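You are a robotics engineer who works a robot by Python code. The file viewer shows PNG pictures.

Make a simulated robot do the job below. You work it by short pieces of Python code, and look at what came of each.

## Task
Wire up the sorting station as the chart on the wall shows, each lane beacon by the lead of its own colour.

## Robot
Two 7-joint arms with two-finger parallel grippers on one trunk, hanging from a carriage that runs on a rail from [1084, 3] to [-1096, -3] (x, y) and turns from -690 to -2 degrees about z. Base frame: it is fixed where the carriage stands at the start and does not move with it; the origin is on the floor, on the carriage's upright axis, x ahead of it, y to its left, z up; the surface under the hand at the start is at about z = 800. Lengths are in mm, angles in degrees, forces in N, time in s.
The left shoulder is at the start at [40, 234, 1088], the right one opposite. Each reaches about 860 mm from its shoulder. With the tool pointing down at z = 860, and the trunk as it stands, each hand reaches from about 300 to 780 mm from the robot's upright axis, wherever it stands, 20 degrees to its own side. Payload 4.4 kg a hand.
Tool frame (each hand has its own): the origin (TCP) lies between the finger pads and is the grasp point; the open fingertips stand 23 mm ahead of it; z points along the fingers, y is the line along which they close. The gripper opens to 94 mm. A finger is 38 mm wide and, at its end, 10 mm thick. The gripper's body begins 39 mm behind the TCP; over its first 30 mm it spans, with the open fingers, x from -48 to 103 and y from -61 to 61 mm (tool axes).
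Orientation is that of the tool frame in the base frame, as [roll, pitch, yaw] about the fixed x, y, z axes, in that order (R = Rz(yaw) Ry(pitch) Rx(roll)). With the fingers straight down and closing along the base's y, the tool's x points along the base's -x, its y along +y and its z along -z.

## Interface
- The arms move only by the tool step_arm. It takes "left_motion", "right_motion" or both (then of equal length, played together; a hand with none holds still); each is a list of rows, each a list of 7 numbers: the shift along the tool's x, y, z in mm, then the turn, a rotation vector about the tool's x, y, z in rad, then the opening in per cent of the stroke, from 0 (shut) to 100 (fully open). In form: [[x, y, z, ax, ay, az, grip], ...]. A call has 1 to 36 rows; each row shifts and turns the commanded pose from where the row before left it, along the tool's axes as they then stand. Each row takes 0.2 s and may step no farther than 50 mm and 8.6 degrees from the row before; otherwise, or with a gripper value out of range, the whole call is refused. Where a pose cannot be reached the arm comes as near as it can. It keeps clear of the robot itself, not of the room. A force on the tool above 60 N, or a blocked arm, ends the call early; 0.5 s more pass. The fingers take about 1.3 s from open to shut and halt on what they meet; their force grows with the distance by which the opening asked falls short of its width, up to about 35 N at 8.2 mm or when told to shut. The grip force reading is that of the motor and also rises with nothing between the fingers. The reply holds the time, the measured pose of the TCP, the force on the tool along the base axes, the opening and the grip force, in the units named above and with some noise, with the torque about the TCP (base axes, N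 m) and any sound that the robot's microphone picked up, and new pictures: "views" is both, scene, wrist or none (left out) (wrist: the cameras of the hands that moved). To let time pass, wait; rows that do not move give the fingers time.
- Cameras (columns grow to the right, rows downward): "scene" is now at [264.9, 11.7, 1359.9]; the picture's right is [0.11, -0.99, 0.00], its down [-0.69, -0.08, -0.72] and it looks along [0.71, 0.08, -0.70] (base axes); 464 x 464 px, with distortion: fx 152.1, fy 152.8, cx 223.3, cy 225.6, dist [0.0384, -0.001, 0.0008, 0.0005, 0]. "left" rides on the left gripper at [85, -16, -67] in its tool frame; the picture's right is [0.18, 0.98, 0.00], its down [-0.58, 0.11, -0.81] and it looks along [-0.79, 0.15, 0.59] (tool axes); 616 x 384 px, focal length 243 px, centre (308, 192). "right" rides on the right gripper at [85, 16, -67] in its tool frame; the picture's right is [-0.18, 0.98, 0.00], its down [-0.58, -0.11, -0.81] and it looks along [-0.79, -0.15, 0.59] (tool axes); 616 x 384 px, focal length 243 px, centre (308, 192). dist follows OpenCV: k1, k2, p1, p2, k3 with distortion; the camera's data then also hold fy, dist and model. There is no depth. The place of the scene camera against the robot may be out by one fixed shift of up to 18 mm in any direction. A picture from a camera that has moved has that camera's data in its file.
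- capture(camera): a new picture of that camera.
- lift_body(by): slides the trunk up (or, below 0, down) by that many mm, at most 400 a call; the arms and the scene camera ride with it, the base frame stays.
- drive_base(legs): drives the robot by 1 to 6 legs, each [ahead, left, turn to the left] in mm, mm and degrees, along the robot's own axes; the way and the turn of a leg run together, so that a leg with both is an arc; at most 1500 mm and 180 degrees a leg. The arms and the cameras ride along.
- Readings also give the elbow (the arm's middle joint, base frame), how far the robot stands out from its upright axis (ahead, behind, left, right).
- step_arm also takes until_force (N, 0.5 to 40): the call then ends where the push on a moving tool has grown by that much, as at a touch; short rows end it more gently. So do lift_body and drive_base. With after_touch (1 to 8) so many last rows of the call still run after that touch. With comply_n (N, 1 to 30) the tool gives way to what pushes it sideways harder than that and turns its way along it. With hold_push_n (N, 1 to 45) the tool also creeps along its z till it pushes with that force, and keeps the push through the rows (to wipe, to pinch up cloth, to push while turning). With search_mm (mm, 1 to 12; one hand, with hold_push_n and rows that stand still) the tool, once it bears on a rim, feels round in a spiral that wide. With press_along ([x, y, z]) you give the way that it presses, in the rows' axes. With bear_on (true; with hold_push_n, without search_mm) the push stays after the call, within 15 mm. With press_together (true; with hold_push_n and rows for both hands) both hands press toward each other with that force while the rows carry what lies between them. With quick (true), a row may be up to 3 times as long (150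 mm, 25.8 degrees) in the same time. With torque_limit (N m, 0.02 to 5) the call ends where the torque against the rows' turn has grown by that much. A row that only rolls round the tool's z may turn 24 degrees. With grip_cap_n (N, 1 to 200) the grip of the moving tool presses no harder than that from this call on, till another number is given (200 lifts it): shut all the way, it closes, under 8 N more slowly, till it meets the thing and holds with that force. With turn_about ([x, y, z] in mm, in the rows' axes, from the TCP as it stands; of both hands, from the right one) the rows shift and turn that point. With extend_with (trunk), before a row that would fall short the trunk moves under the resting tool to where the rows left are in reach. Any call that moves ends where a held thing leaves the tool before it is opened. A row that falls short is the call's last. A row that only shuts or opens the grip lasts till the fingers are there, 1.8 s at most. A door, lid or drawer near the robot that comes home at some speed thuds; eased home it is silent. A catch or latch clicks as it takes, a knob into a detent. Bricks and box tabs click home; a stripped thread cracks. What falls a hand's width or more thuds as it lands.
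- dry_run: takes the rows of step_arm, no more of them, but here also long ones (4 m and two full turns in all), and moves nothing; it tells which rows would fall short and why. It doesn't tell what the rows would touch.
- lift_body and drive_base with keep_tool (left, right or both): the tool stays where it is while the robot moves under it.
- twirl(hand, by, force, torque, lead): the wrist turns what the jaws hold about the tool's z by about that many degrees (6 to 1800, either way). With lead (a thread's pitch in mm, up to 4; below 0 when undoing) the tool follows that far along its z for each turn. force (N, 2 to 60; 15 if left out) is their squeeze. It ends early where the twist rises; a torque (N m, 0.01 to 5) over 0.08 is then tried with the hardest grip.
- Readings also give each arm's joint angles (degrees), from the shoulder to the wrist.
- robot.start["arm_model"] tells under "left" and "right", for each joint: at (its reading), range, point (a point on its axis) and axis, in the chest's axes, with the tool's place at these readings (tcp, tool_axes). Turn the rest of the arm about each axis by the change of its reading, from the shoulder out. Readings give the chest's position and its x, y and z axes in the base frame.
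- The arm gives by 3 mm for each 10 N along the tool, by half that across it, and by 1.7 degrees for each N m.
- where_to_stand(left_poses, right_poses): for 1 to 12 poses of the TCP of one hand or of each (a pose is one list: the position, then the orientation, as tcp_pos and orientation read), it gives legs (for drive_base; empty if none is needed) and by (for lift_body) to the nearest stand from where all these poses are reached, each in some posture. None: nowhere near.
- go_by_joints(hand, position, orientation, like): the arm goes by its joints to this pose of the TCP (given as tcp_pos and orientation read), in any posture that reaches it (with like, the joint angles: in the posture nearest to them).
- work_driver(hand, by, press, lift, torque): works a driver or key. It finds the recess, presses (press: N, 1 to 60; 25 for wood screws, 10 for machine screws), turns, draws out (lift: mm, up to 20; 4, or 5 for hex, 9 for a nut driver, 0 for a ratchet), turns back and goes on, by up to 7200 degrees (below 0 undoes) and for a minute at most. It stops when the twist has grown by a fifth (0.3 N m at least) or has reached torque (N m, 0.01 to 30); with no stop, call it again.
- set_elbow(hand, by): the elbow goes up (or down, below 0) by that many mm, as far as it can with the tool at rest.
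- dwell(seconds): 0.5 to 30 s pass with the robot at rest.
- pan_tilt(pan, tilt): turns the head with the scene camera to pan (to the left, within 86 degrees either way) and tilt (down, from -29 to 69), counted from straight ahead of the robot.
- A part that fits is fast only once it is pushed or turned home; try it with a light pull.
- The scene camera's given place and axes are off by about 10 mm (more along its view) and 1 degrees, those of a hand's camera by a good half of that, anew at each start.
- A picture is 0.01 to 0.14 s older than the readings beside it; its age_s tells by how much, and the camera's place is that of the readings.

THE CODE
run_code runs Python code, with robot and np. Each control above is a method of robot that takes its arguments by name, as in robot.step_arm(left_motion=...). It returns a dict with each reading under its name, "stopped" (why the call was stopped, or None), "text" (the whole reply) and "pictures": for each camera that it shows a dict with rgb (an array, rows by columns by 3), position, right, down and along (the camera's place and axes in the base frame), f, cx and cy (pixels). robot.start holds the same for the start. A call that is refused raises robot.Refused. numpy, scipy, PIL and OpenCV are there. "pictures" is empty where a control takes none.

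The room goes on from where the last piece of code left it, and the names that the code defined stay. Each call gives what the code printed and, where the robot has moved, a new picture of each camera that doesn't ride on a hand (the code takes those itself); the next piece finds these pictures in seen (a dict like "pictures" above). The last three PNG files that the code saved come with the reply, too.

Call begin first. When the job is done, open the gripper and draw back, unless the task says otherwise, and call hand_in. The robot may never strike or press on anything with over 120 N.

Request:
begin()

```text
The code runs in /workdir/runs/start0.
t: 0.0
left_tcp_pos: [371.9, 322.4, 1139.8]
left_orientation: [-180.0, 0.0, -180.0]
left_force: [0.2, 0.0, 0.1]
left_wrist_torque: [-0.03, 0.01, 0.02]
left_width: 94.0
left_grip_force: 0.0
left_joint angles: [107.3, 65.8, -71.2, 120.5, 115.7, -115.2, 61.8]
left_elbow: [207.4, 565.0, 1149.2]
right_tcp_pos: [593.2, -77.9, 1171.8]
right_orientation: [179.9, 0.0, 179.9]
right_force: [-0.7, -0.1, 0.6]
right_wrist_torque: [-0.01, 0.02, 0.0]
right_width: 93.9
right_grip_force: 0.0
right_joint angles: [104.9, 14.2, -72.4, 64.8, 94.8, -115.2, 54.0]
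right_elbow: [396.4, -294.5, 1190.2]
trunk travel left (down, up): [-225.0, 545.0]
robot x, y, heading: [-4.9, 0.7, -0.0]
stands out: [648.0, 94.0, 639.0, 378.0]
chest position: [0.1, 0.9, 1086.8]
chest axes: [[1.0, 0.0, 0.0], [0.0, 1.0, 0.0], [0.0, 0.0, 1.0]]
head pan, tilt: [6.4, 44.3]
at 0 s; pictures: scene
```

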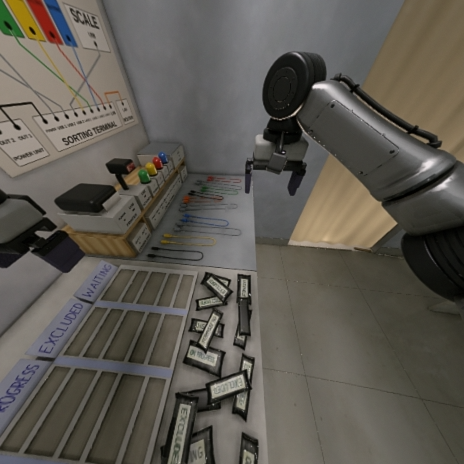

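```python
from PIL import Image
import cv2, json
def save(p, name, scale=2):
    im = Image.fromarray(p['rgb'])
    im = im.resize((int(im.width*scale), int(im.height*scale)), Image.LANCZOS)
    im.save(name)
print(robot.start.keys())
print(robot.start['arm_model'])
for c in ['scene','left','right']:
    r = robot.capture(camera=c)
    p = r['pictures'][c]
    print(c, {k:v for k,v in p.items() if k!='rgb'})
    save(p, c+'.png', 2)
```

```text
dict_keys(['stopped', 'text', 't', 'left_tcp_pos', 'left_orientation', 'left_force', 'left_wrist_torque', 'left_width', 'left_grip_force', 'left_joint angles', 'left_elbow', 'right_tcp_pos', 'right_orientation', 'right_force', 'right_wrist_torque', 'right_width', 'right_grip_force', 'right_joint angles', 'right_elbow', 'trunk travel left (down, up)', 'robot x, y, heading', 'stands out', 'chest position', 'chest axes', 'head pan, tilt', 'pictures', 'arm_model'])
{'left': {'at': [107.33, 65.77, -71.17, 120.48, 115.67, -115.17, 61.77], 'range': [[-66.0, 170.0], [-23.0, 147.0], [-147.0, 147.0], [2.0, 144.0], [-164.0, 164.0], [-115.0, 115.0], [-172.0, 172.0]], 'point': [[40.0, 161.4, 0.0], [40.0, 234.4, 0.0], [84.0, 336.8, 13.8], [209.5, 563.7, 63.5], [276.2, 499.1, 120.0], [371.1, 322.6, 214.1], [371.1, 322.6, 159.1]], 'axis': [[0.0, -1.0, 0.0], [-0.2978, 0.0, 0.9546], [-0.3918, -0.9119, -0.1222], [0.5628, -0.1325, -0.8159], [-0.4285, 0.7973, -0.4251], [-0.8809, -0.4734, 0.0001], [0.0002, -0.0001, 1.0]], 'slides': [False, False, False, False, False, False, False], 'tcp': [371.0, 322.6, 52.1], 'tool_axes': [[-1.0, -0.0004, 0.0002], [-0.0004, 1.0, 0.0001], [-0.0002, 0.0001, -1.0]]}, 'right': {'at': [104.91, 14.16, -72.38, 64.84, 94.78, -115.16, 53.98], 'range': [[-66.0, 170.0], [-23.0, 147.0], [-147.0, 147.0], [2.0, 144.0], [-164.0, 164.0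], [-115.0, 115.0], [-172.0, 172.0]], 'point': [[40.0, -161.4, 0.0], [40.0, -234.3, 0.0], [145.3, -261.8, 28.0], [395.5, -297.1, 104.5], [475.5, -240.0, 151.1], [593.2, -77.9, 245.2], [593.2, -77.9, 190.2]], 'axis': [[0.0, -1.0, 0.0], [0.2573, 0.0, -0.9663], [0.937, -0.2447, 0.2494], [-0.3168, -0.2936, 0.9019], [0.5319, 0.7324, 0.4252], [0.809, -0.5878, 0.0004], [0.0003, -0.0003, -1.0]], 'slides': [False, False, False, False, False, False, False], 'tcp': [593.2, -78.0, 83.2], 'tool_axes': [[-1.0, -0.0003, -0.0003], [-0.0003, 1.0, -0.0003], [0.0003, -0.0003, -1.0]]}}
scene {'position': array([ 264.9,   11.7, 1359.9]), 'right': array([ 0.1111, -0.9938,  0.    ]), 'down': array([-0.6937, -0.0775, -0.7161]), 'along': array([ 0.7116,  0.0795, -0.698 ]), 'f': 152.1, 'cx': 223.3, 'cy': 225.6, 'fy': 152.8, 'dist': array([ 0.0384, -0.001 ,  0.0008,  0.0005,  0.    ]), 'model': 'radial', 'age_s': 0.118}
left {'position': array([ 286.6,  305. , 1206.4]), 'right': array([-0.1853,  0.9826,  0.0013]), 'down': array([0.5827, 0.1088, 0.8054]), 'along': array([ 0.7912,  0.1501, -0.5927]), 'f': 242.6, 'cx': 308.0, 'cy': 192.0, 'age_s': 0.098}
right {'position': array([ 507.2,  -61.8, 1238.7]), 'right': array([ 0.184 ,  0.983 , -0.0014]), 'down': array([ 0.5824, -0.1078,  0.8057]), 'along': array([ 0.7918, -0.1491, -0.5922]), 'f': 242.6, 'cx': 308.0, 'cy': 192.0, 'age_s': 0.115}
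at 0 s; pictures: scene.png, left.png, right.png
```

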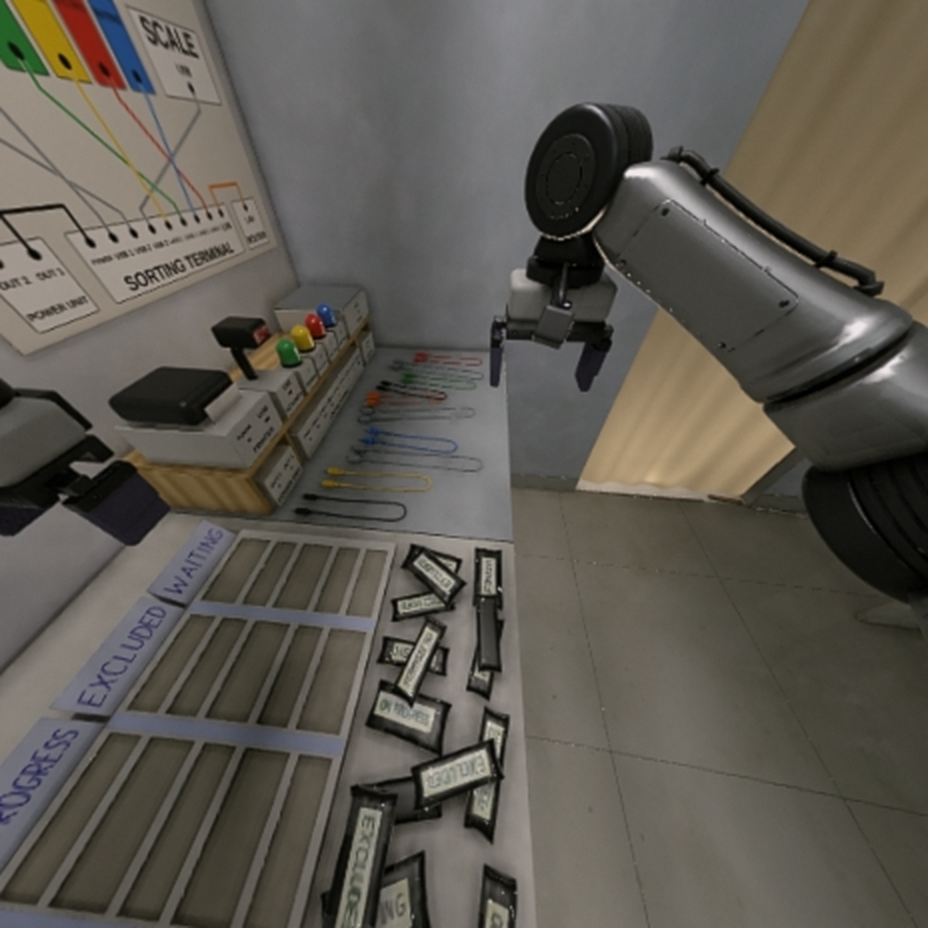

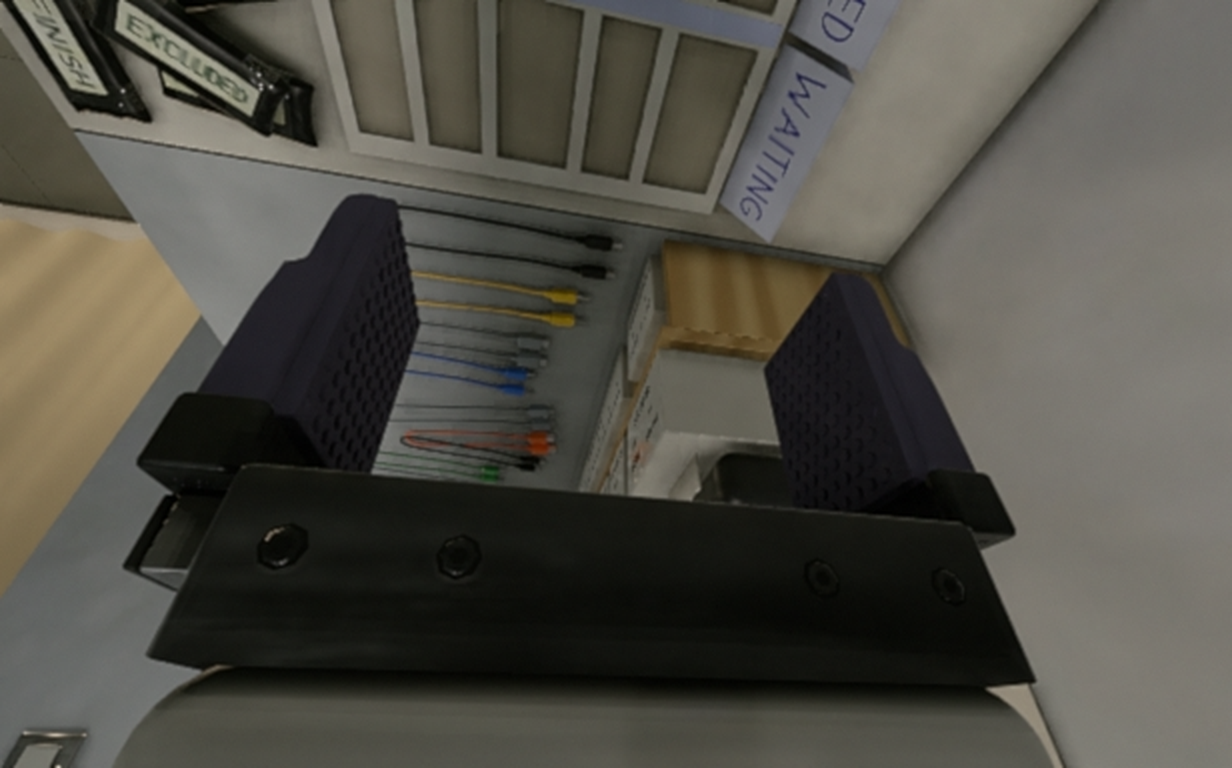

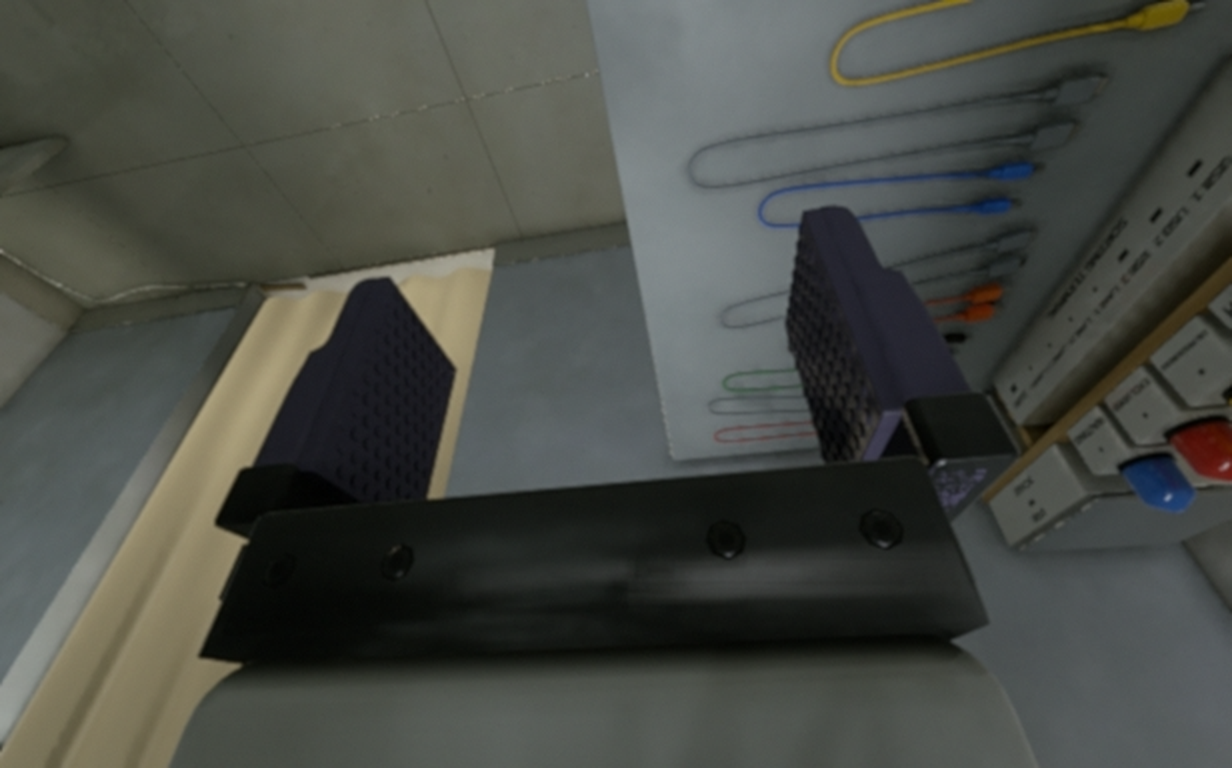

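```python
ims=[]
for pan,tilt in [(45,10),(80,20),(-60,20),(0,0)]:
    r = robot.pan_tilt(pan=pan,tilt=tilt)
    p = r['pictures']['scene']
    print(p['position'])
    ims.append(p['rgb'])
    if pan==45: save(p,'a.png',3)
im=np.vstack([np.hstack(ims[:2]),np.hstack(ims[2:])])
Image.fromarray(im).resize((1400,1400),Image.LANCZOS).save('b.png')
print(r['text'])
```

```text
[ 248.7   88.9 1431.2]
[ 181.8  122.3 1409.3]
[ 221.9 -107.7 1409.3]
[2.8310e+02 1.0000e-01 1.4529e+03]
t: 7.2
left_tcp_pos: [371.9, 322.4, 1139.8]
left_orientation: [-180.0, 0.0, -180.0]
left_force: [0.3, 0.2, -0.2]
left_wrist_torque: [0.01, 0.02, 0.01]
left_width: 94.0
left_grip_force: 0.1
left_joint angles: [107.3, 65.8, -71.2, 120.5, 115.7, -115.2, 61.8]
left_elbow: [207.4, 565.0, 1149.2]
right_tcp_pos: [593.2, -77.9, 1171.8]
right_orientation: [179.9, 0.0, 179.9]
right_force: [-1.3, 0.2, 0.3]
right_wrist_torque: [0.01, -0.02, -0.01]
right_width: 93.9
right_grip_force: 0.1
right_joint angles: [104.9, 14.2, -72.4, 64.8, 94.8, -115.2, 54.0]
right_elbow: [396.4, -294.5, 1190.2]
trunk travel left (down, up): [-225.0, 545.0]
robot x, y, heading: [-4.9, 0.7, -0.0]
stands out: [648.0, 94.0, 639.0, 378.0]
chest position: [0.1, 0.9, 1086.8]
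chest axes: [[1.0, 0.0, 0.0], [0.0, 1.0, 0.0], [0.0, 0.0, 1.0]]
head pan, tilt: [0.1, 0.0]
at 7 s; pictures: scene, a.png, b.png
```

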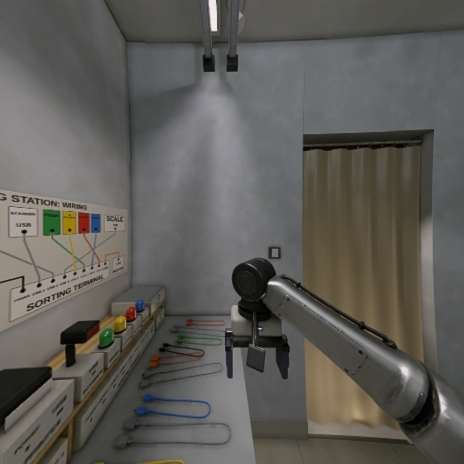

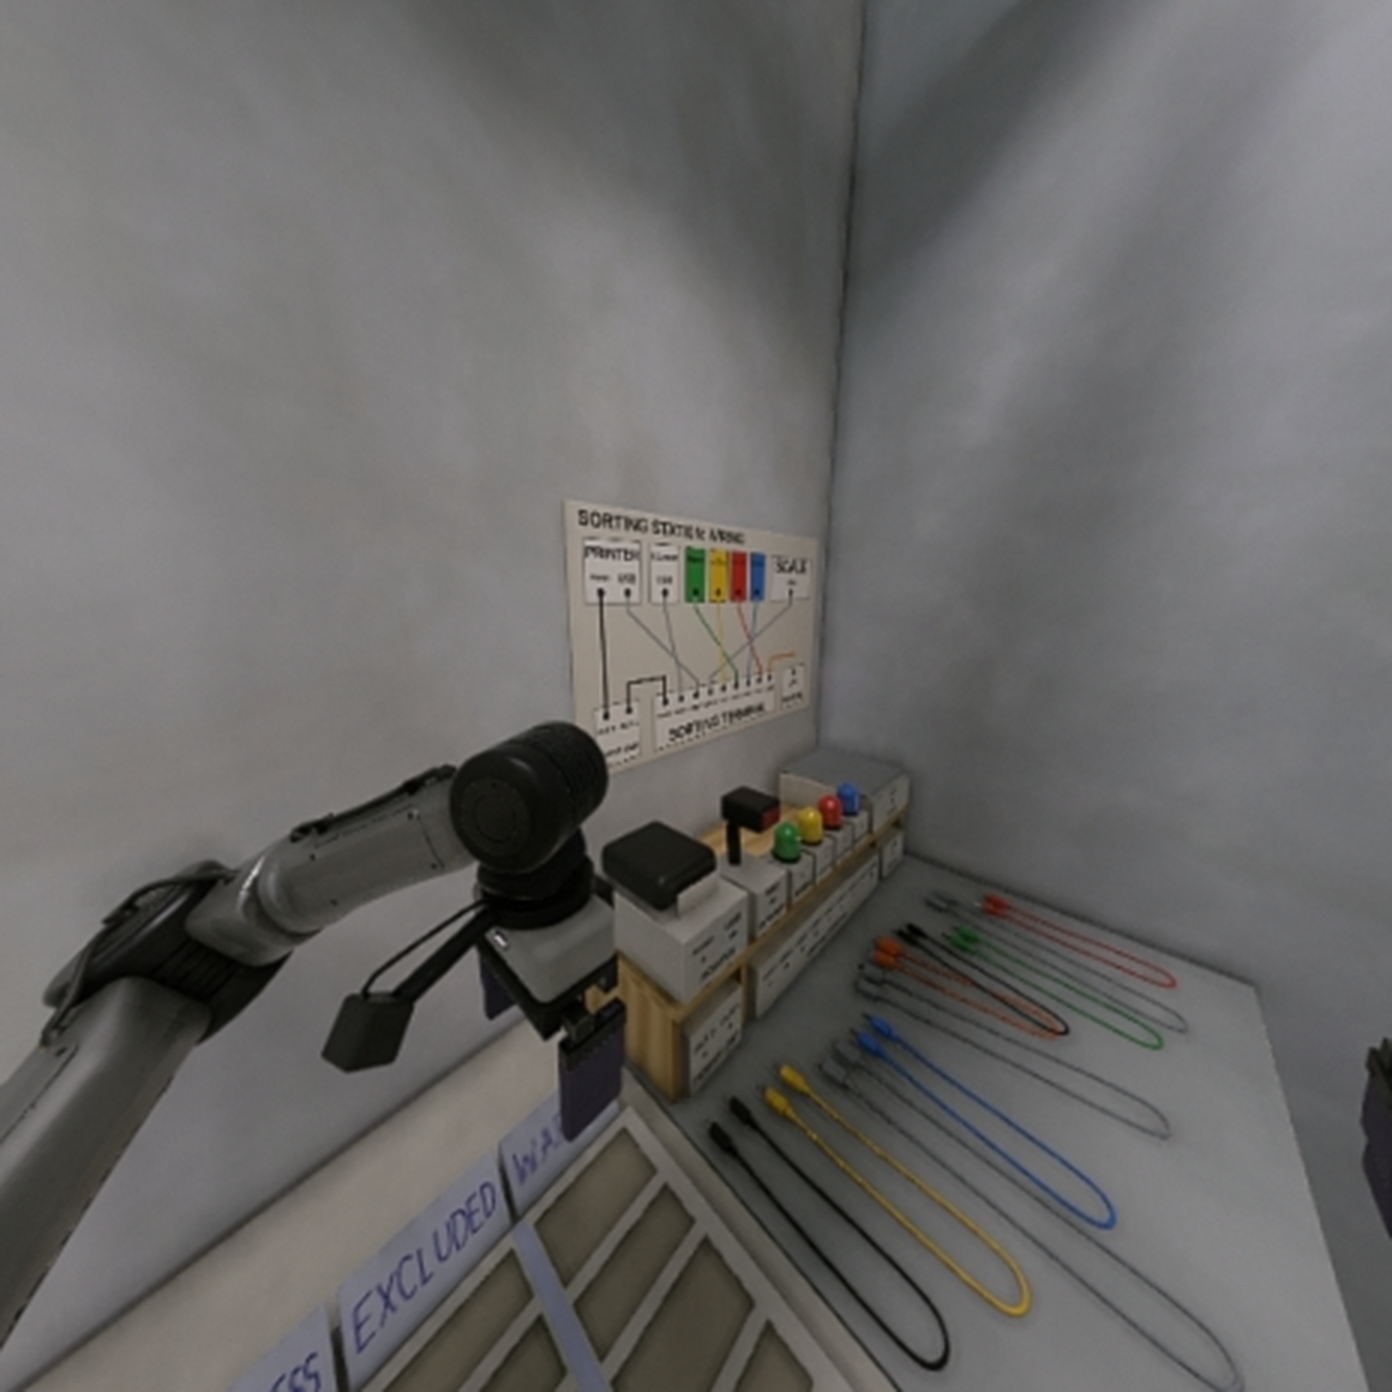

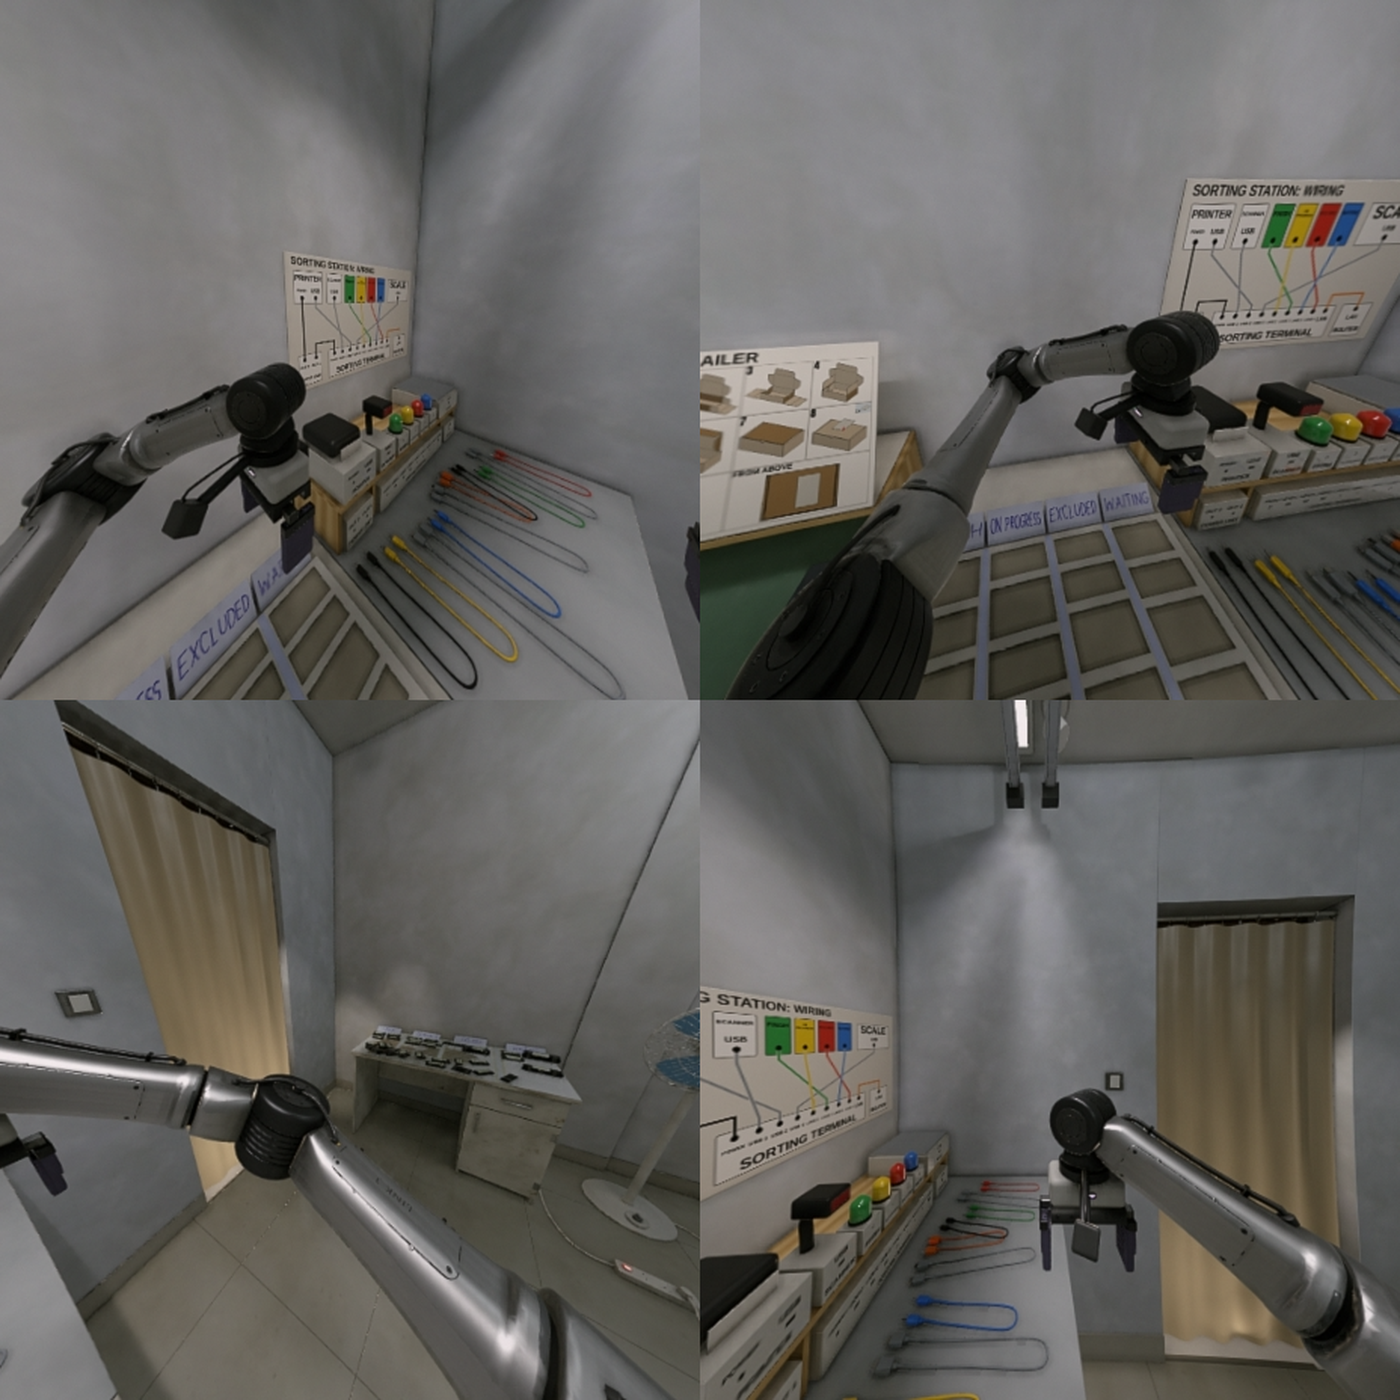

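```python
from scipy.spatial.transform import Rotation as Rot
np.set_printoptions(precision=1, suppress=True, linewidth=150)
PICS={}
def Kof(p):
    return np.array([[p['f'],0,p['cx']],[0,p.get('fy',p['f']),p['cy']],[0,0,1.]])
def Rof(p):
    R=np.array([p['right'],p['down'],p['along']],float).T
    U,_,Vt=np.linalg.svd(R); return U@Vt
def ray(p,u,v):
    if 'dist' in p:
        xy=cv2.undistortPointsIter(np.array([[[u,v]]],float),Kof(p),np.array(p['dist'],float),None,None,(3,100,1e-9))[0,0]
    else:
        xy=np.array([(u-p['cx'])/p['f'],(v-p['cy'])/p['f']])
    d=Rof(p)@np.array([xy[0],xy[1],1.]); return np.array(p['position'],float), d/np.linalg.norm(d)
def proj(p,X):
    X=np.atleast_2d(np.array(X,float))
    c=(X-p['position'])@Rof(p)
    if 'dist' in p:
        return cv2.projectPoints(c.reshape(-1,1,3),np.zeros(3),np.zeros(3),Kof(p),np.array(p['dist'],float))[0].reshape(-1,2)
    return np.stack([p['f']*c[:,0]/c[:,2]+p['cx'],p['f']*c[:,1]/c[:,2]+p['cy']],1)
def hit(p,u,v,axis,val):
    o,d=ray(p,u,v); return o+d*(val-o[axis])/d[axis]
def tri(obs):
    A=np.zeros((3,3));b=np.zeros(3);rs=[]
    for p,u,v in obs:
        o,d=ray(p,u,v);M=np.eye(3)-np.outer(d,d);A+=M;b+=M@o;rs.append((o,M))
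    X=np.linalg.solve(A,b)
    return X,[round(float(np.linalg.norm(M@(X-o))),1) for o,M in rs]
def cap(c,name=None):
    p=robot.capture(camera=c)['pictures'][c]
    if name: PICS[name]=p
    return p
r=robot.pan_tilt(pan=6.4,tilt=44.3); s0=r['pictures']['scene']
l0=cap('left'); r0=cap('right')
h=lambda u,v:((u+.5)/2-.5,(v+.5)/2-.5)
# shelf front lower-left corner, tray corner, bench far corner, yellow plug
print('shelf corner',tri([(s0,*h(272,513)),(l0,*h(665,243))]))
print('tray corner',tri([(s0,*h(396,545)),(l0,*h(350,152))]))
print('tray corner2',tri([(s0,*h(240,531)),(l0,*h(712,211))]))
print('bench far corner',tri([(s0,*h(505,350)),(r0,*h(672,460))]))
print('yellow plug',tri([(s0,*h(335,471)),(l0,*h(562,320)),(r0,*h(1160,14))]))
print('blue beacon',tri([(s0,*h(324,314)),(r0,*h(1160,482))]))
print('red loop',tri([(s0,*h(481,361)),(r0,*h(716,436))]))
print('yellow loop',tri([(s0,*h(430,484)),(r0,*h(834,62))]))
for z in (780,800):
    print('wall corner',hit(l0,*h(885,268),2,z),'edge',hit(l0,*h(75,131),2,z))
```

```text
shelf corner (array([580.8, 409.8, 820.5]), [10.8, 10.8])
tray corner (array([529.9, 137.2, 836.4]), [9.7, 9.7])
tray corner2 (array([527.2, 436.3, 837.3]), [10.0, 10.0])
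bench far corner (array([1154.4,  -81.6,  919.5]), [22.6, 22.6])
yellow plug (array([712.3, 321.7, 808.2]), [17.8, 5.8, 12.4])
blue beacon (array([1180.5,  496.1,  991.2]), [12.4, 12.4])
red loop (array([1412.2,   -8.1,  742.3]), [20.3, 20.3])
yellow loop (array([695.7,  87.7, 820.3]), [15.2, 15.2])
wall corner [584.5 667.5 780. ] edge [ 578.  -116.5  780. ]
wall corner [570.6 650.5 800. ] edge [564.4 -96.8 800. ]
at 9 s; pictures: scene
```

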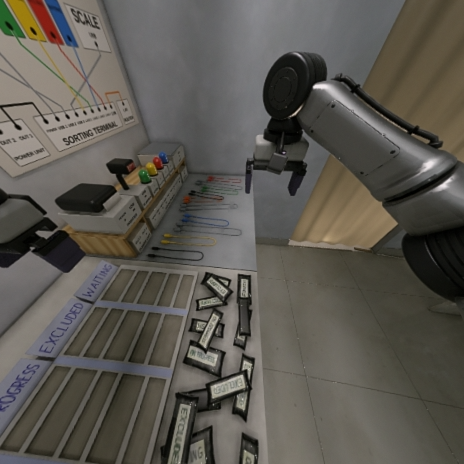

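```python
from scipy.optimize import least_squares
AM=robot.start['arm_model']
ST={'r':r}
def fk(hand,q):
    m=AM[hand]; R=np.eye(3); t=np.zeros(3); pts=[]
    for i in range(7):
        a=np.array(m['axis'][i]); a=a/np.linalg.norm(a); p=np.array(m['point'][i])
        pts.append(R@p+t)
        Ri=Rot.from_rotvec(a*np.radians(q[i]-m['at'][i])).as_matrix()
        t=R@(p-Ri@p)+t; R=R@Ri
    Rt=np.array(m['tool_axes']).T
    return R@np.array(m['tcp'])+t, R@Rt, np.array(pts)
for hand in ('left','right'):
    for q in ([0,0,0,0,0,0,0],[0,0,0,90,0,0,0],[30,0,0,90,0,0,0],[0,30,0,90,0,0,0],[0,0,30,90,0,0,0],[0,0,0,90,0,30,0]):
        p,R,pts=fk(hand,q); print(hand,q,'tcp',p,'elbow',pts[3],'wrist',pts[5],'x',np.round(R[:,0],2),'z',np.round(R[:,2],2))
```

```text
left [0, 0, 0, 0, 0, 0, 0] tcp [  39.9  234.4 -862. ] elbow [  71.3  234.3 -374.5] wrist [  40.   234.4 -700. ] x [-1.  0.  0.] z [-0. -0. -1.]
left [0, 0, 0, 90, 0, 0, 0] tcp [ 558.8  234.4 -405.8] elbow [  71.3  234.3 -374.5] wrist [ 396.8  234.4 -405.8] x [-0.  0. -1.] z [ 1.  0. -0.]
left [30, 0, 0, 90, 0, 0, 0] tcp [692.2 234.4 -92.1] elbow [ 254.4  234.3 -308.6] wrist [ 551.9  234.4 -173. ] x [ 0.5  0.  -0.9] z [0.9 0.  0.5]
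left [0, 30, 0, 90, 0, 0, 0] tcp [ 558.8  437.3 -351.5] elbow [  71.3  421.6 -324.3] wrist [ 396.8  437.3 -351.4] x [-0.   0.5 -0.9] z [ 1. -0. -0.]
left [0, 0, 30, 90, 0, 0, 0] tcp [ 489.3  493.8 -405.8] elbow [  67.1  250.  -374.5] wrist [ 349.   412.8 -405.8] x [-0.  0. -1.] z [ 0.9  0.5 -0. ]
left [0, 0, 0, 90, 0, 30, 0] tcp [ 537.2  234.4 -324.8] elbow [  71.3  234.3 -374.5] wrist [ 396.8  234.4 -405.8] x [ 0.5  0.  -0.9] z [ 0.9 -0.   0.5]
right [0, 0, 0, 0, 0, 0, 0] tcp [  39.8 -234.4 -862. ] elbow [  71.2 -234.4 -374.5] wrist [  39.9 -234.4 -700. ] x [-1.  0.  0.] z [-0. -0. -1.]
right [0, 0, 0, 90, 0, 0, 0] tcp [ 558.7 -234.4 -405.9] elbow [  71.2 -234.4 -374.5] wrist [ 396.7 -234.4 -405.8] x [-0. -0. -1.] z [ 1. -0. -0.]
right [30, 0, 0, 90, 0, 0, 0] tcp [ 692.2 -234.4  -92.2] elbow [ 254.3 -234.4 -308.8] wrist [ 551.8 -234.4 -173.1] x [ 0.5 -0.  -0.9] z [ 0.9 -0.   0.5]
right [0, 30, 0, 90, 0, 0, 0] tcp [ 558.7 -437.4 -351.5] elbow [  71.2 -421.7 -324.3] wrist [ 396.7 -437.3 -351.4] x [-0.  -0.5 -0.9] z [ 1. -0. -0.]
right [0, 0, 30, 90, 0, 0, 0] tcp [ 489.1 -493.8 -405.9] elbow [  66.9 -250.1 -374.5] wrist [ 348.9 -412.7 -405.8] x [-0. -0. -1.] z [ 0.9 -0.5 -0. ]
right [0, 0, 0, 90, 0, 30, 0] tcp [ 537.  -234.4 -324.9] elbow [  71.2 -234.4 -374.5] wrist [ 396.7 -234.4 -405.8] x [ 0.5 -0.  -0.9] z [ 0.9 -0.   0.5]
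at 9 s; pictures: none, as the robot has not moved
```

```python
def upd(r):
    if 'left_tcp_pos' in r: ST['r']=r
    return r
def brief(r,hands=('left','right')):
    print('t',r['t'],'stopped',r['stopped'],'base',r['robot x, y, heading'],'chest',r['chest position'],'out',r['stands out'])
    for h_ in hands:
        print(' ',h_,r[h_+'_tcp_pos'],r[h_+'_orientation'],'F',r[h_+'_force'],'w',r[h_+'_width'],'gf',r[h_+'_grip_force'],'q',r[h_+'_joint angles'],'elb',r[h_+'_elbow'])
def chest(r=None):
    r=r or ST['r']; R=np.array(r['chest axes'],float).T
    hd=np.radians(r['robot x, y, heading'][2])
    R=Rot.from_euler('z',hd).as_matrix()
    return np.array(r['chest position'],float),R
def rpy(R): return Rot.from_matrix(R).as_euler('xyz',degrees=True)
def Rm(o): return Rot.from_euler('xyz',o,degrees=True).as_matrix()
def pose(hand,r=None):
    r=r or ST['r']; return np.array(r[hand+'_tcp_pos'],float),Rm(r[hand+'_orientation'])
def ik(hand,pc,Rc,q0,w=0.02):
    lo,hi=np.array(AM[hand]['range']).T
    q0=np.clip(np.array(q0,float),lo+2,hi-2)
    def f(q):
        p,R,_=fk(hand,q)
        return np.r_[p-pc,200*Rot.from_matrix(R@Rc.T).as_rotvec(),w*(q-q0)]
    s=least_squares(f,q0,bounds=(lo+1,hi-1))
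    return s.x,np.linalg.norm(s.fun[:6])
r=upd(robot.lift_body(by=400)); brief(r)
for hand in ('left','right'):
  for q in ([-15,12,-25,105,90,-40,60],[-20,15,-20,110,60,-50,80]):
    p,R,pts=fk(hand,q); print(hand,q,'tcp',p,'elbow',pts[3],'wrist',pts[5],'x',np.round(R[:,0],2),'z',np.round(R[:,2],2))
```

```text
t 14.1 stopped None base [-4.9, 0.7, -0.0] chest [-0.5, -0.3, 1486.3] out [648.0, 94.0, 639.0, 378.0]
  left [372.7, 322.4, 1538.9] [-180.0, 0.0, -180.0] F [0.4, 0.7, 0.0] w 94.0 gf 0.0 q [107.6, 65.7, -71.4, 120.3, 115.8, -115.2, 61.8] elb [209.6, 562.0, 1550.3]
  right [593.1, -78.7, 1570.6] [179.9, 0.0, 179.9] F [-0.9, 0.6, 0.5] w 93.9 gf 0.1 q [105.0, 14.1, -72.3, 64.6, 94.8, -115.3, 53.9] elb [395.6, -294.6, 1590.2]
left [-15, 12, -25, 105, 90, -40, 60] tcp [ 323.3    6.2 -431.3] elbow [ -28.1  299.3 -363.8] wrist [ 260.6  154.7 -415.8] x [-0.4 -0.3  0.8] z [ 0.4 -0.9 -0.1]
left [-20, 15, -20, 110, 60, -50, 80] tcp [ 290.6   64.1 -487. ] elbow [ -57.   320.9 -352.6] wrist [ 240.   195.2 -406.3] x [-0.3 -0.6  0.7] z [ 0.3 -0.8 -0.5]
right [-15, 12, -25, 105, 90, -40, 60] tcp [ 323.2   -6.2 -431.3] elbow [ -28.2 -299.4 -363.8] wrist [ 260.5 -154.8 -415.8] x [-0.4  0.3  0.8] z [ 0.4  0.9 -0.1]
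right [-20, 15, -20, 110, 60, -50, 80] tcp [ 290.4  -64.2 -487.1] elbow [ -57.1 -321.  -352.6] wrist [ 239.9 -195.2 -406.3] x [-0.3  0.6  0.7] z [ 0.3  0.8 -0.5]
at 14 s; pictures: scene
```

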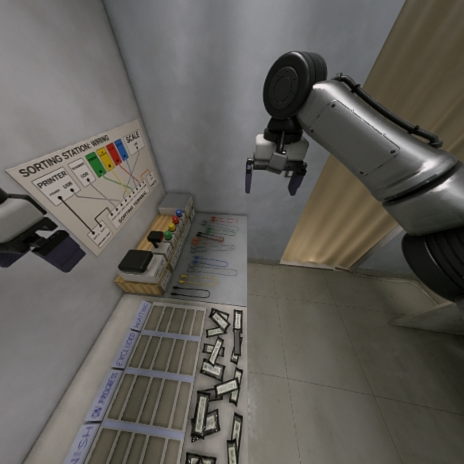

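```python
def pathchk(hand,qa,qb,n=8):
    for s in np.linspace(0,1,n):
        q=np.array(qa)*(1-s)+np.array(qb)*s
        p,R,pts=fk(hand,q); print('   ',round(s,2),'tcp',p,'elb',pts[3],'wr',pts[5],'cam',p+R@np.array([95,0,-67]))
Rd=Rm([180,0,180])
QT={}
for hand,sg in (('left',1),('right',-1)):
    q,e=ik(hand,np.array([350,sg*200,-350.]),Rd,[10,25,-20,100,20,-90,20]); print(hand,q,e); QT[hand]=q
    pathchk(hand,ST['r'][hand+'_joint angles'],q)
```

```text
left [  15.6   34.9  -35.9  128.3   41.4 -114.    53.3] 0.016618664162978743
    0.0 tcp [371.3 322.6  53. ] elb [209.7 563.5  64.3] wr [371.6 322.6 215. ] cam [276.4 322.4 120.1]
    0.14 tcp [401.9 304.1  -2.5] elb [243.4 549.1  28.5] wr [401.2 294.3 159.2] cam [306.7 304.3  64.1]
    0.29 tcp [421.8 283.4 -62.4] elb [267.2 533.1 -19.4] wr [419.3 269.   98.9] cam [326.2 286.2   3.6]
    0.43 tcp [ 430.   261.8 -124.3] elb [277.3 515.7 -76.2] wr [425.7 247.2  37. ] cam [334.  267.9 -59. ]
    0.57 tcp [ 426.3  240.7 -185.7] elb [ 271.1  496.9 -137.5] wr [421.1 229.3 -24.2] cam [ 330.1  249.4 -121.1]
    0.71 tcp [ 411.3  222.1 -244.7] elb [ 247.4  476.9 -198.5] wr [406.3 215.5 -82.9] cam [ 315.   231.2 -180.3]
    0.86 tcp [ 385.7  207.9 -299.8] elb [ 206.4  455.8 -254. ] wr [ 382.3  205.7 -137.9] cam [ 289.6  214.4 -234.7]
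    1.0 tcp [ 350.  200. -350.] elb [ 150.   433.7 -299. ] wr [ 350.1  200.  -188. ] cam [ 255.  200. -283.]
right [  15.6   34.9  -35.9  128.3   41.4 -114.    53.3] 0.016618581748784868
    0.0 tcp [593.4 -78.3  84.5] elb [ 395.4 -296.7  105.1] wr [593.5 -78.3 246.5] cam [498.4 -78.3 151.5]
    0.14 tcp [591.9 -86.9  -9.6] elb [ 405.7 -316.8   26.5] wr [599.1 -85.  152.2] cam [500.1 -91.2  61.6]
    0.29 tcp [575.4 -98.3 -95.5] elb [ 397.9 -336.8  -51.5] wr [586.5 -97.1  66.2] cam [ 485.6 -106.3  -22.1]
    0.43 tcp [ 546.4 -112.8 -171.3] elb [ 372.8 -356.8 -124.5] wr [ 558.9 -113.7   -9.7] cam [ 457.3 -123.2  -97.2]
    0.57 tcp [ 507.2 -130.5 -235.7] elb [ 332.3 -376.5 -188.7] wr [ 518.9 -133.7  -74.1] cam [ 417.8 -141.5 -162.2]
    0.71 tcp [ 460.  -151.4 -287.6] elb [ 279.2 -396.  -240.6] wr [ 469.1 -155.8 -125.9] cam [ 369.2 -160.7 -215.6]
    0.86 tcp [ 406.8 -174.9 -326. ] elb [ 217.1 -415.  -277.9] wr [ 411.9 -178.3 -164.1] cam [ 314.  -180.3 -256.2]
    1.0 tcp [ 350. -200. -350.] elb [ 150.  -433.7 -299. ] wr [ 350. -200. -188.] cam [ 255. -200. -283.]
at 14 s; pictures: none, as the robot has not moved
```

```python
def goj(hand,p,R,like):
    return upd(robot.go_by_joints(hand=hand,position=[float(x) for x in p],orientation=[float(x) for x in rpy(R)],like=[float(x) for x in like]))
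c,Rc=chest()
for hand,sg in (('left',1),('right',-1)):
    q,e=ik(hand,np.array([350,sg*200,-380.]),Rd,[10,25,-20,100,20,-90,20]); print(q,e)
    r=goj(hand,c+Rc@np.array([350,sg*200,-380.]),Rc@Rd,q); brief(r,[hand])
```

```text
[   8.8   29.2  -30.1  125.1   32.8 -114.    44.4] 0.012348505669327216
t 18.2 stopped None base [-4.9, 0.7, -0.0] chest [0.2, 0.2, 1488.3] out [648.0, 94.0, 520.0, 378.0]
  left [350.9, 199.2, 1107.4] [-180.0, 0.0, -180.0] F [-0.9, 1.1, -0.2] w 94.0 gf 0.1 q [14.3, 36.2, -39.0, 124.9, 39.1, -108.1, 52.5] elb [142.4, 437.2, 1189.8]
[   8.8   29.2  -30.1  125.1   32.8 -114.    44.4] 0.012346746027503694
t 22.2 stopped None base [-4.9, 0.7, -0.0] chest [-0.2, -0.5, 1488.0] out [403.0, 94.0, 519.0, 521.0]
  right [349.7, -200.0, 1107.7] [179.9, 0.0, 179.8] F [-0.7, 0.7, -0.2] w 93.9 gf 0.1 q [14.4, 36.3, -39.0, 125.1, 39.3, -108.2, 52.8] elb [141.7, -438.8, 1191.4]
at 22 s; pictures: scene
```

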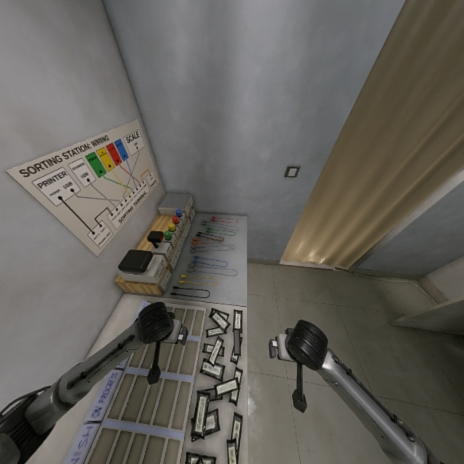

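```python
r=upd(robot.lift_body(by=120))
a=robot.pan_tilt(pan=86,tilt=35)['pictures']['scene']
r=upd(robot.drive_base(legs=[[420,0,0]])); brief(r)
b=r['pictures']['scene']
PICS['a']=a;PICS['b']=b
save(a,'a.png',2);save(b,'b.png',2)
```

```text
t 29.0 stopped None base [418.7, 3.7, 0.2] chest [420.5, 0.3, 1607.5] out [404.0, 94.0, 518.0, 519.0]
  left [769.2, 200.7, 1226.6] [-180.0, 0.0, -179.9] F [-0.2, 0.9, 0.2] w 94.0 gf 0.2 q [13.9, 35.7, -38.3, 125.0, 38.8, -108.6, 52.0] elb [557.7, 438.3, 1304.2]
  right [769.9, -198.5, 1226.5] [179.9, 0.0, -180.0] F [-0.5, -0.1, 0.3] w 93.9 gf 0.1 q [14.0, 35.9, -38.5, 125.0, 38.9, -108.5, 52.2] elb [563.0, -435.5, 1306.5]
at 29 s; pictures: scene, a.png, b.png
```

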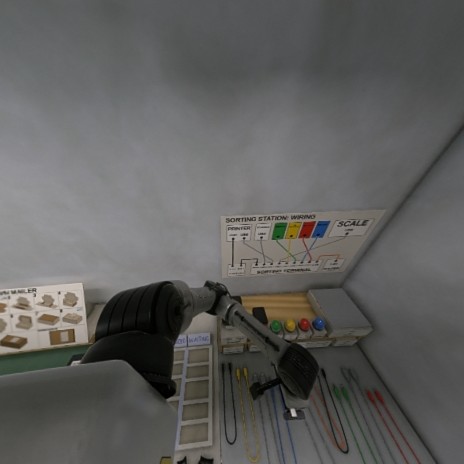

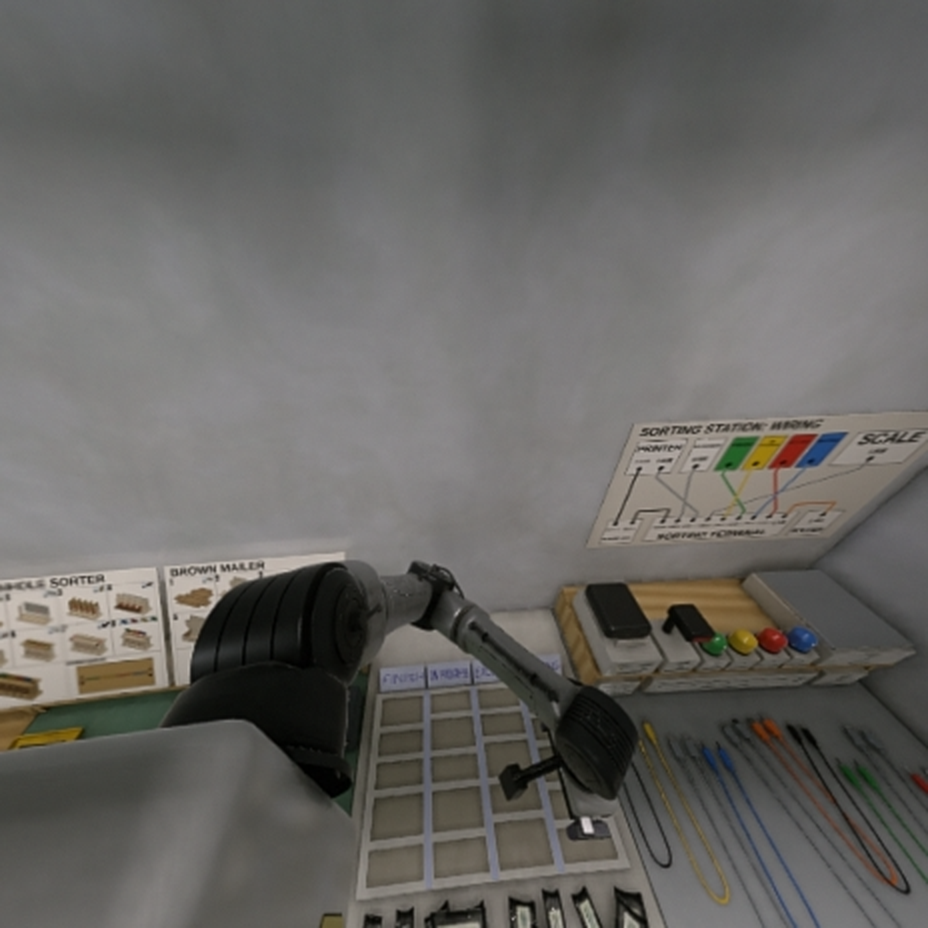

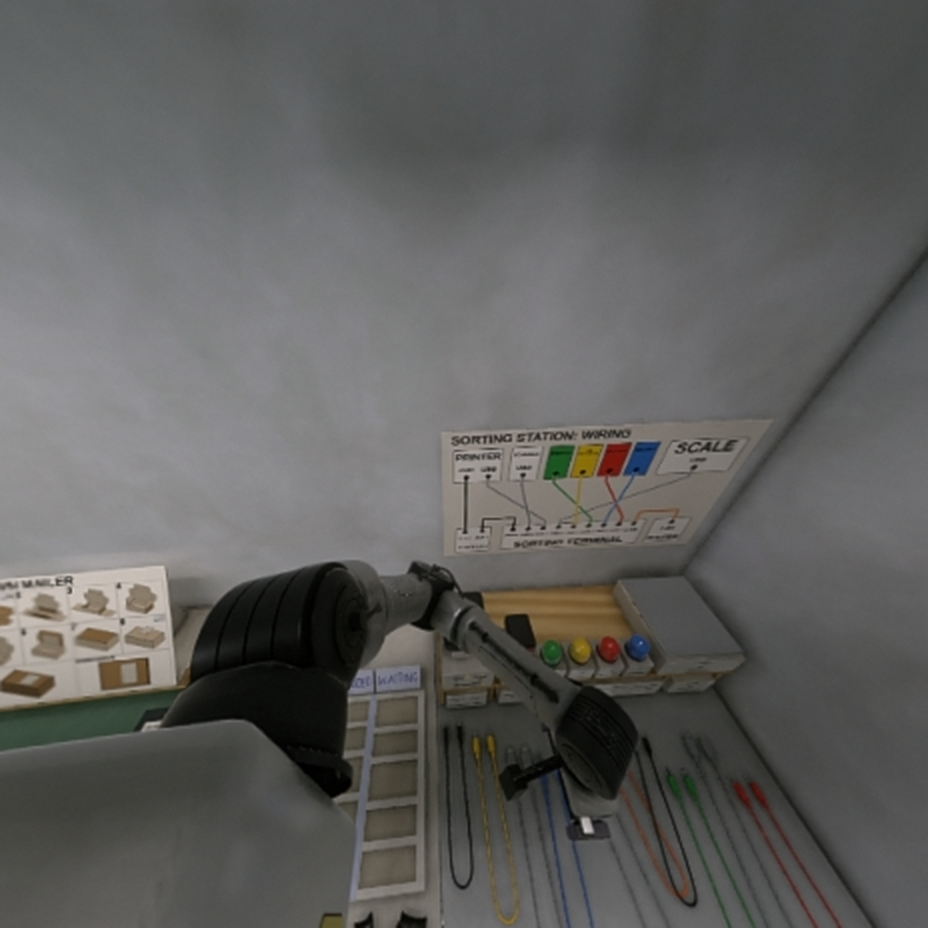

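```python
print('chart TL',tri([(a,*h(634,424)),(b,*h(442,433))]))
print('chart BL',tri([(a,*h(587,547)),(b,*h(444,555))]))
print('chart BR',tri([(a,*h(840,538)),(b,*h(690,544))]))
print('mailer TR',tri([(a,*h(345,552)),(b,*h(164,566))]))
print('scale front TR',tri([(a,*h(914,651)),(b,*h(745,656))]))
print('blue',tri([(a,*h(802,638)),(b,*h(637,646))]))
print('black loop',tri([(a,*h(668,866)),(b,*h(462,887))]))
print('black loop2',tri([(a,*h(904,892)),(b,*h(690,905))]))
```

```text
chart TL (array([ 614.2,  668.7, 1560.7]), [1.6, 1.6])
chart BL (array([ 615.8,  663.2, 1155.3]), [0.1, 0.1])
chart BR (array([1301.6,  636.6, 1187.9]), [0.7, 0.7])
mailer TR (array([ -55. ,  621. , 1246.3]), [1.3, 1.3])
scale front TR (array([1358.2,  427.9, 1019.7]), [2.0, 2.0])
blue (array([1087.5,  449.3, 1050. ]), [0.1, 0.1])
black loop (array([619.2, 149.2, 831.4]), [0.2, 0.2])
black loop2 (array([1055.2,  109.8,  822.1]), [0.3, 0.3])
at 29 s; pictures: none, as the robot has not moved
```

```python
r=upd(robot.drive_base(legs=[[0,0,-90]])); brief(r)
r=upd(robot.drive_base(legs=[[0,0,-90]])); brief(r)
r=upd(robot.drive_base(legs=[[0,0,-90]])); brief(r)
r=upd(robot.pan_tilt(pan=0,tilt=50)); print(r['text'])
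```

```text
t 33.1 stopped None base [422.2, -1.2, -89.4] chest [420.5, 0.3, 1607.5] out [404.0, 94.0, 518.0, 519.0]
  left [624.0, -345.9, 1225.7] [180.0, 0.0, 90.4] F [-0.7, 1.3, 0.5] w 94.0 gf 0.1 q [13.9, 35.7, -38.3, 125.0, 38.8, -108.6, 52.0] elb [859.3, -133.9, 1307.4]
  right [223.3, -351.8, 1226.7] [180.0, 0.1, 90.5] F [0.7, 0.5, -0.5] w 93.9 gf 0.0 q [14.0, 35.9, -38.4, 125.0, 38.9, -108.5, 52.2] elb [-17.5, -144.7, 1309.0]
t 37.1 stopped None base [422.7, 1.6, -179.0] chest [420.6, 0.3, 1607.5] out [404.0, 94.0, 518.0, 519.0]
  left [73.3, -203.8, 1227.1] [-179.9, 0.0, 0.7] F [-0.1, 0.6, 0.5] w 94.0 gf 0.0 q [13.9, 35.7, -38.3, 125.0, 38.8, -108.6, 52.0] elb [286.1, -437.4, 1306.6]
  right [68.2, 195.7, 1226.5] [180.0, 0.0, 0.7] F [-0.3, 0.7, 0.2] w 93.9 gf 0.0 q [14.0, 35.9, -38.4, 125.0, 38.9, -108.5, 52.2] elb [274.8, 440.3, 1309.7]
t 41.2 stopped None base [418.6, 0.5, 90.2] chest [420.7, 0.3, 1607.5] out [404.0, 94.0, 518.0, 519.0]
  left [219.8, 350.2, 1226.0] [-179.9, -0.1, -89.8] F [0.3, -0.1, 0.0] w 94.0 gf 0.1 q [13.9, 35.7, -38.3, 125.0, 38.8, -108.6, 52.0] elb [-17.9, 137.4, 1305.7]
  right [619.6, 349.7, 1226.0] [179.9, -0.1, -89.8] F [0.6, -0.1, -0.8] w 93.9 gf 0.1 q [14.0, 35.9, -38.4, 125.0, 38.9, -108.5, 52.2] elb [856.1, 144.5, 1307.7]
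t: 43.2
left_tcp_pos: [219.4, 350.1, 1226.0]
left_orientation: [-179.9, -0.1, -89.8]
left_force: [0.6, 0.1, 0.0]
left_wrist_torque: [0.01, 0.01, 0.0]
left_width: 94.0
left_grip_force: 0.0
left_joint angles: [13.9, 35.7, -38.3, 125.0, 38.8, -108.6, 52.0]
left_elbow: [-18.3, 137.7, 1307.3]
right_tcp_pos: [619.2, 349.9, 1225.9]
right_orientation: [179.9, -0.1, -89.8]
right_force: [0.4, -0.3, 0.0]
right_wrist_torque: [0.01, 0.01, -0.01]
right_width: 93.9
right_grip_force: 0.1
right_joint angles: [14.0, 35.9, -38.5, 125.0, 38.9, -108.5, 52.2]
right_elbow: [856.1, 144.5, 1307.7]
trunk travel left (down, up): [-745.0, 25.0]
robot x, y, heading: [418.6, 0.5, 90.2]
stands out: [404.0, 94.0, 518.0, 519.0]
chest position: [420.6, 0.3, 1607.5]
chest axes: [[-0.0053, 1.0, 0.0], [-1.0, -0.0053, 0.0], [0.0, 0.0, 1.0]]
head pan, tilt: [0.1, 50.1]
at 43 s; pictures: scene
```

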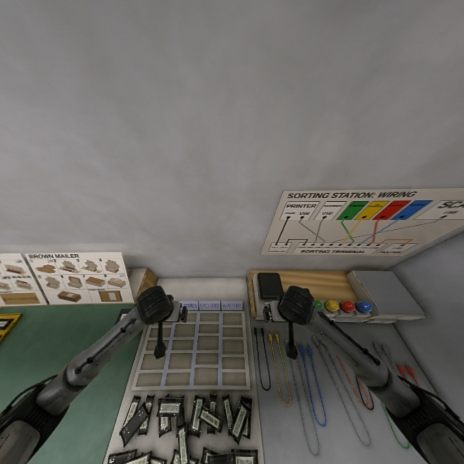

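```python
r=upd(robot.drive_base(legs=[[0,-360,0]])); brief(r)
r=upd(robot.lift_body(by=-100)); brief(r)
r=upd(robot.pan_tilt(pan=-15,tilt=50)); p=r['pictures']['scene']; PICS['ov']=p; save(p,'a.png',3)
print(p['position'])
```

```text
t 45.8 stopped None base [783.5, 4.7, 90.6] chest [782.2, 0.7, 1607.5] out [404.0, 94.0, 518.0, 519.0]
  left [579.2, 350.0, 1226.0] [180.0, 0.0, -89.6] F [0.6, -1.3, 0.5] w 94.0 gf 0.0 q [13.9, 35.7, -38.3, 125.0, 38.8, -108.6, 52.0] elb [343.6, 137.2, 1306.6]
  right [980.2, 352.6, 1226.5] [-179.9, 0.0, -89.5] F [0.9, -0.5, -0.4] w 93.9 gf 0.1 q [14.0, 35.9, -38.5, 125.0, 38.9, -108.5, 52.2] elb [1217.8, 144.4, 1304.4]
t 47.5 stopped None base [783.5, 5.4, 90.6] chest [783.1, 1.0, 1508.0] out [404.0, 94.0, 518.0, 518.0]
  left [579.0, 349.9, 1126.8] [180.0, 0.0, -89.6] F [0.6, 0.7, 1.3] w 94.0 gf 0.1 q [13.9, 35.6, -38.1, 125.0, 38.8, -108.7, 51.9] elb [343.8, 137.3, 1211.0]
  right [978.8, 353.5, 1127.5] [-179.9, 0.0, -89.5] F [-0.3, 0.2, -1.1] w 93.9 gf 0.0 q [14.0, 35.8, -38.3, 125.0, 38.9, -108.6, 52.1] elb [1220.6, 144.3, 1208.8]
[ 806.1  257.  1769.7]
at 49 s; pictures: scene, a.png
```

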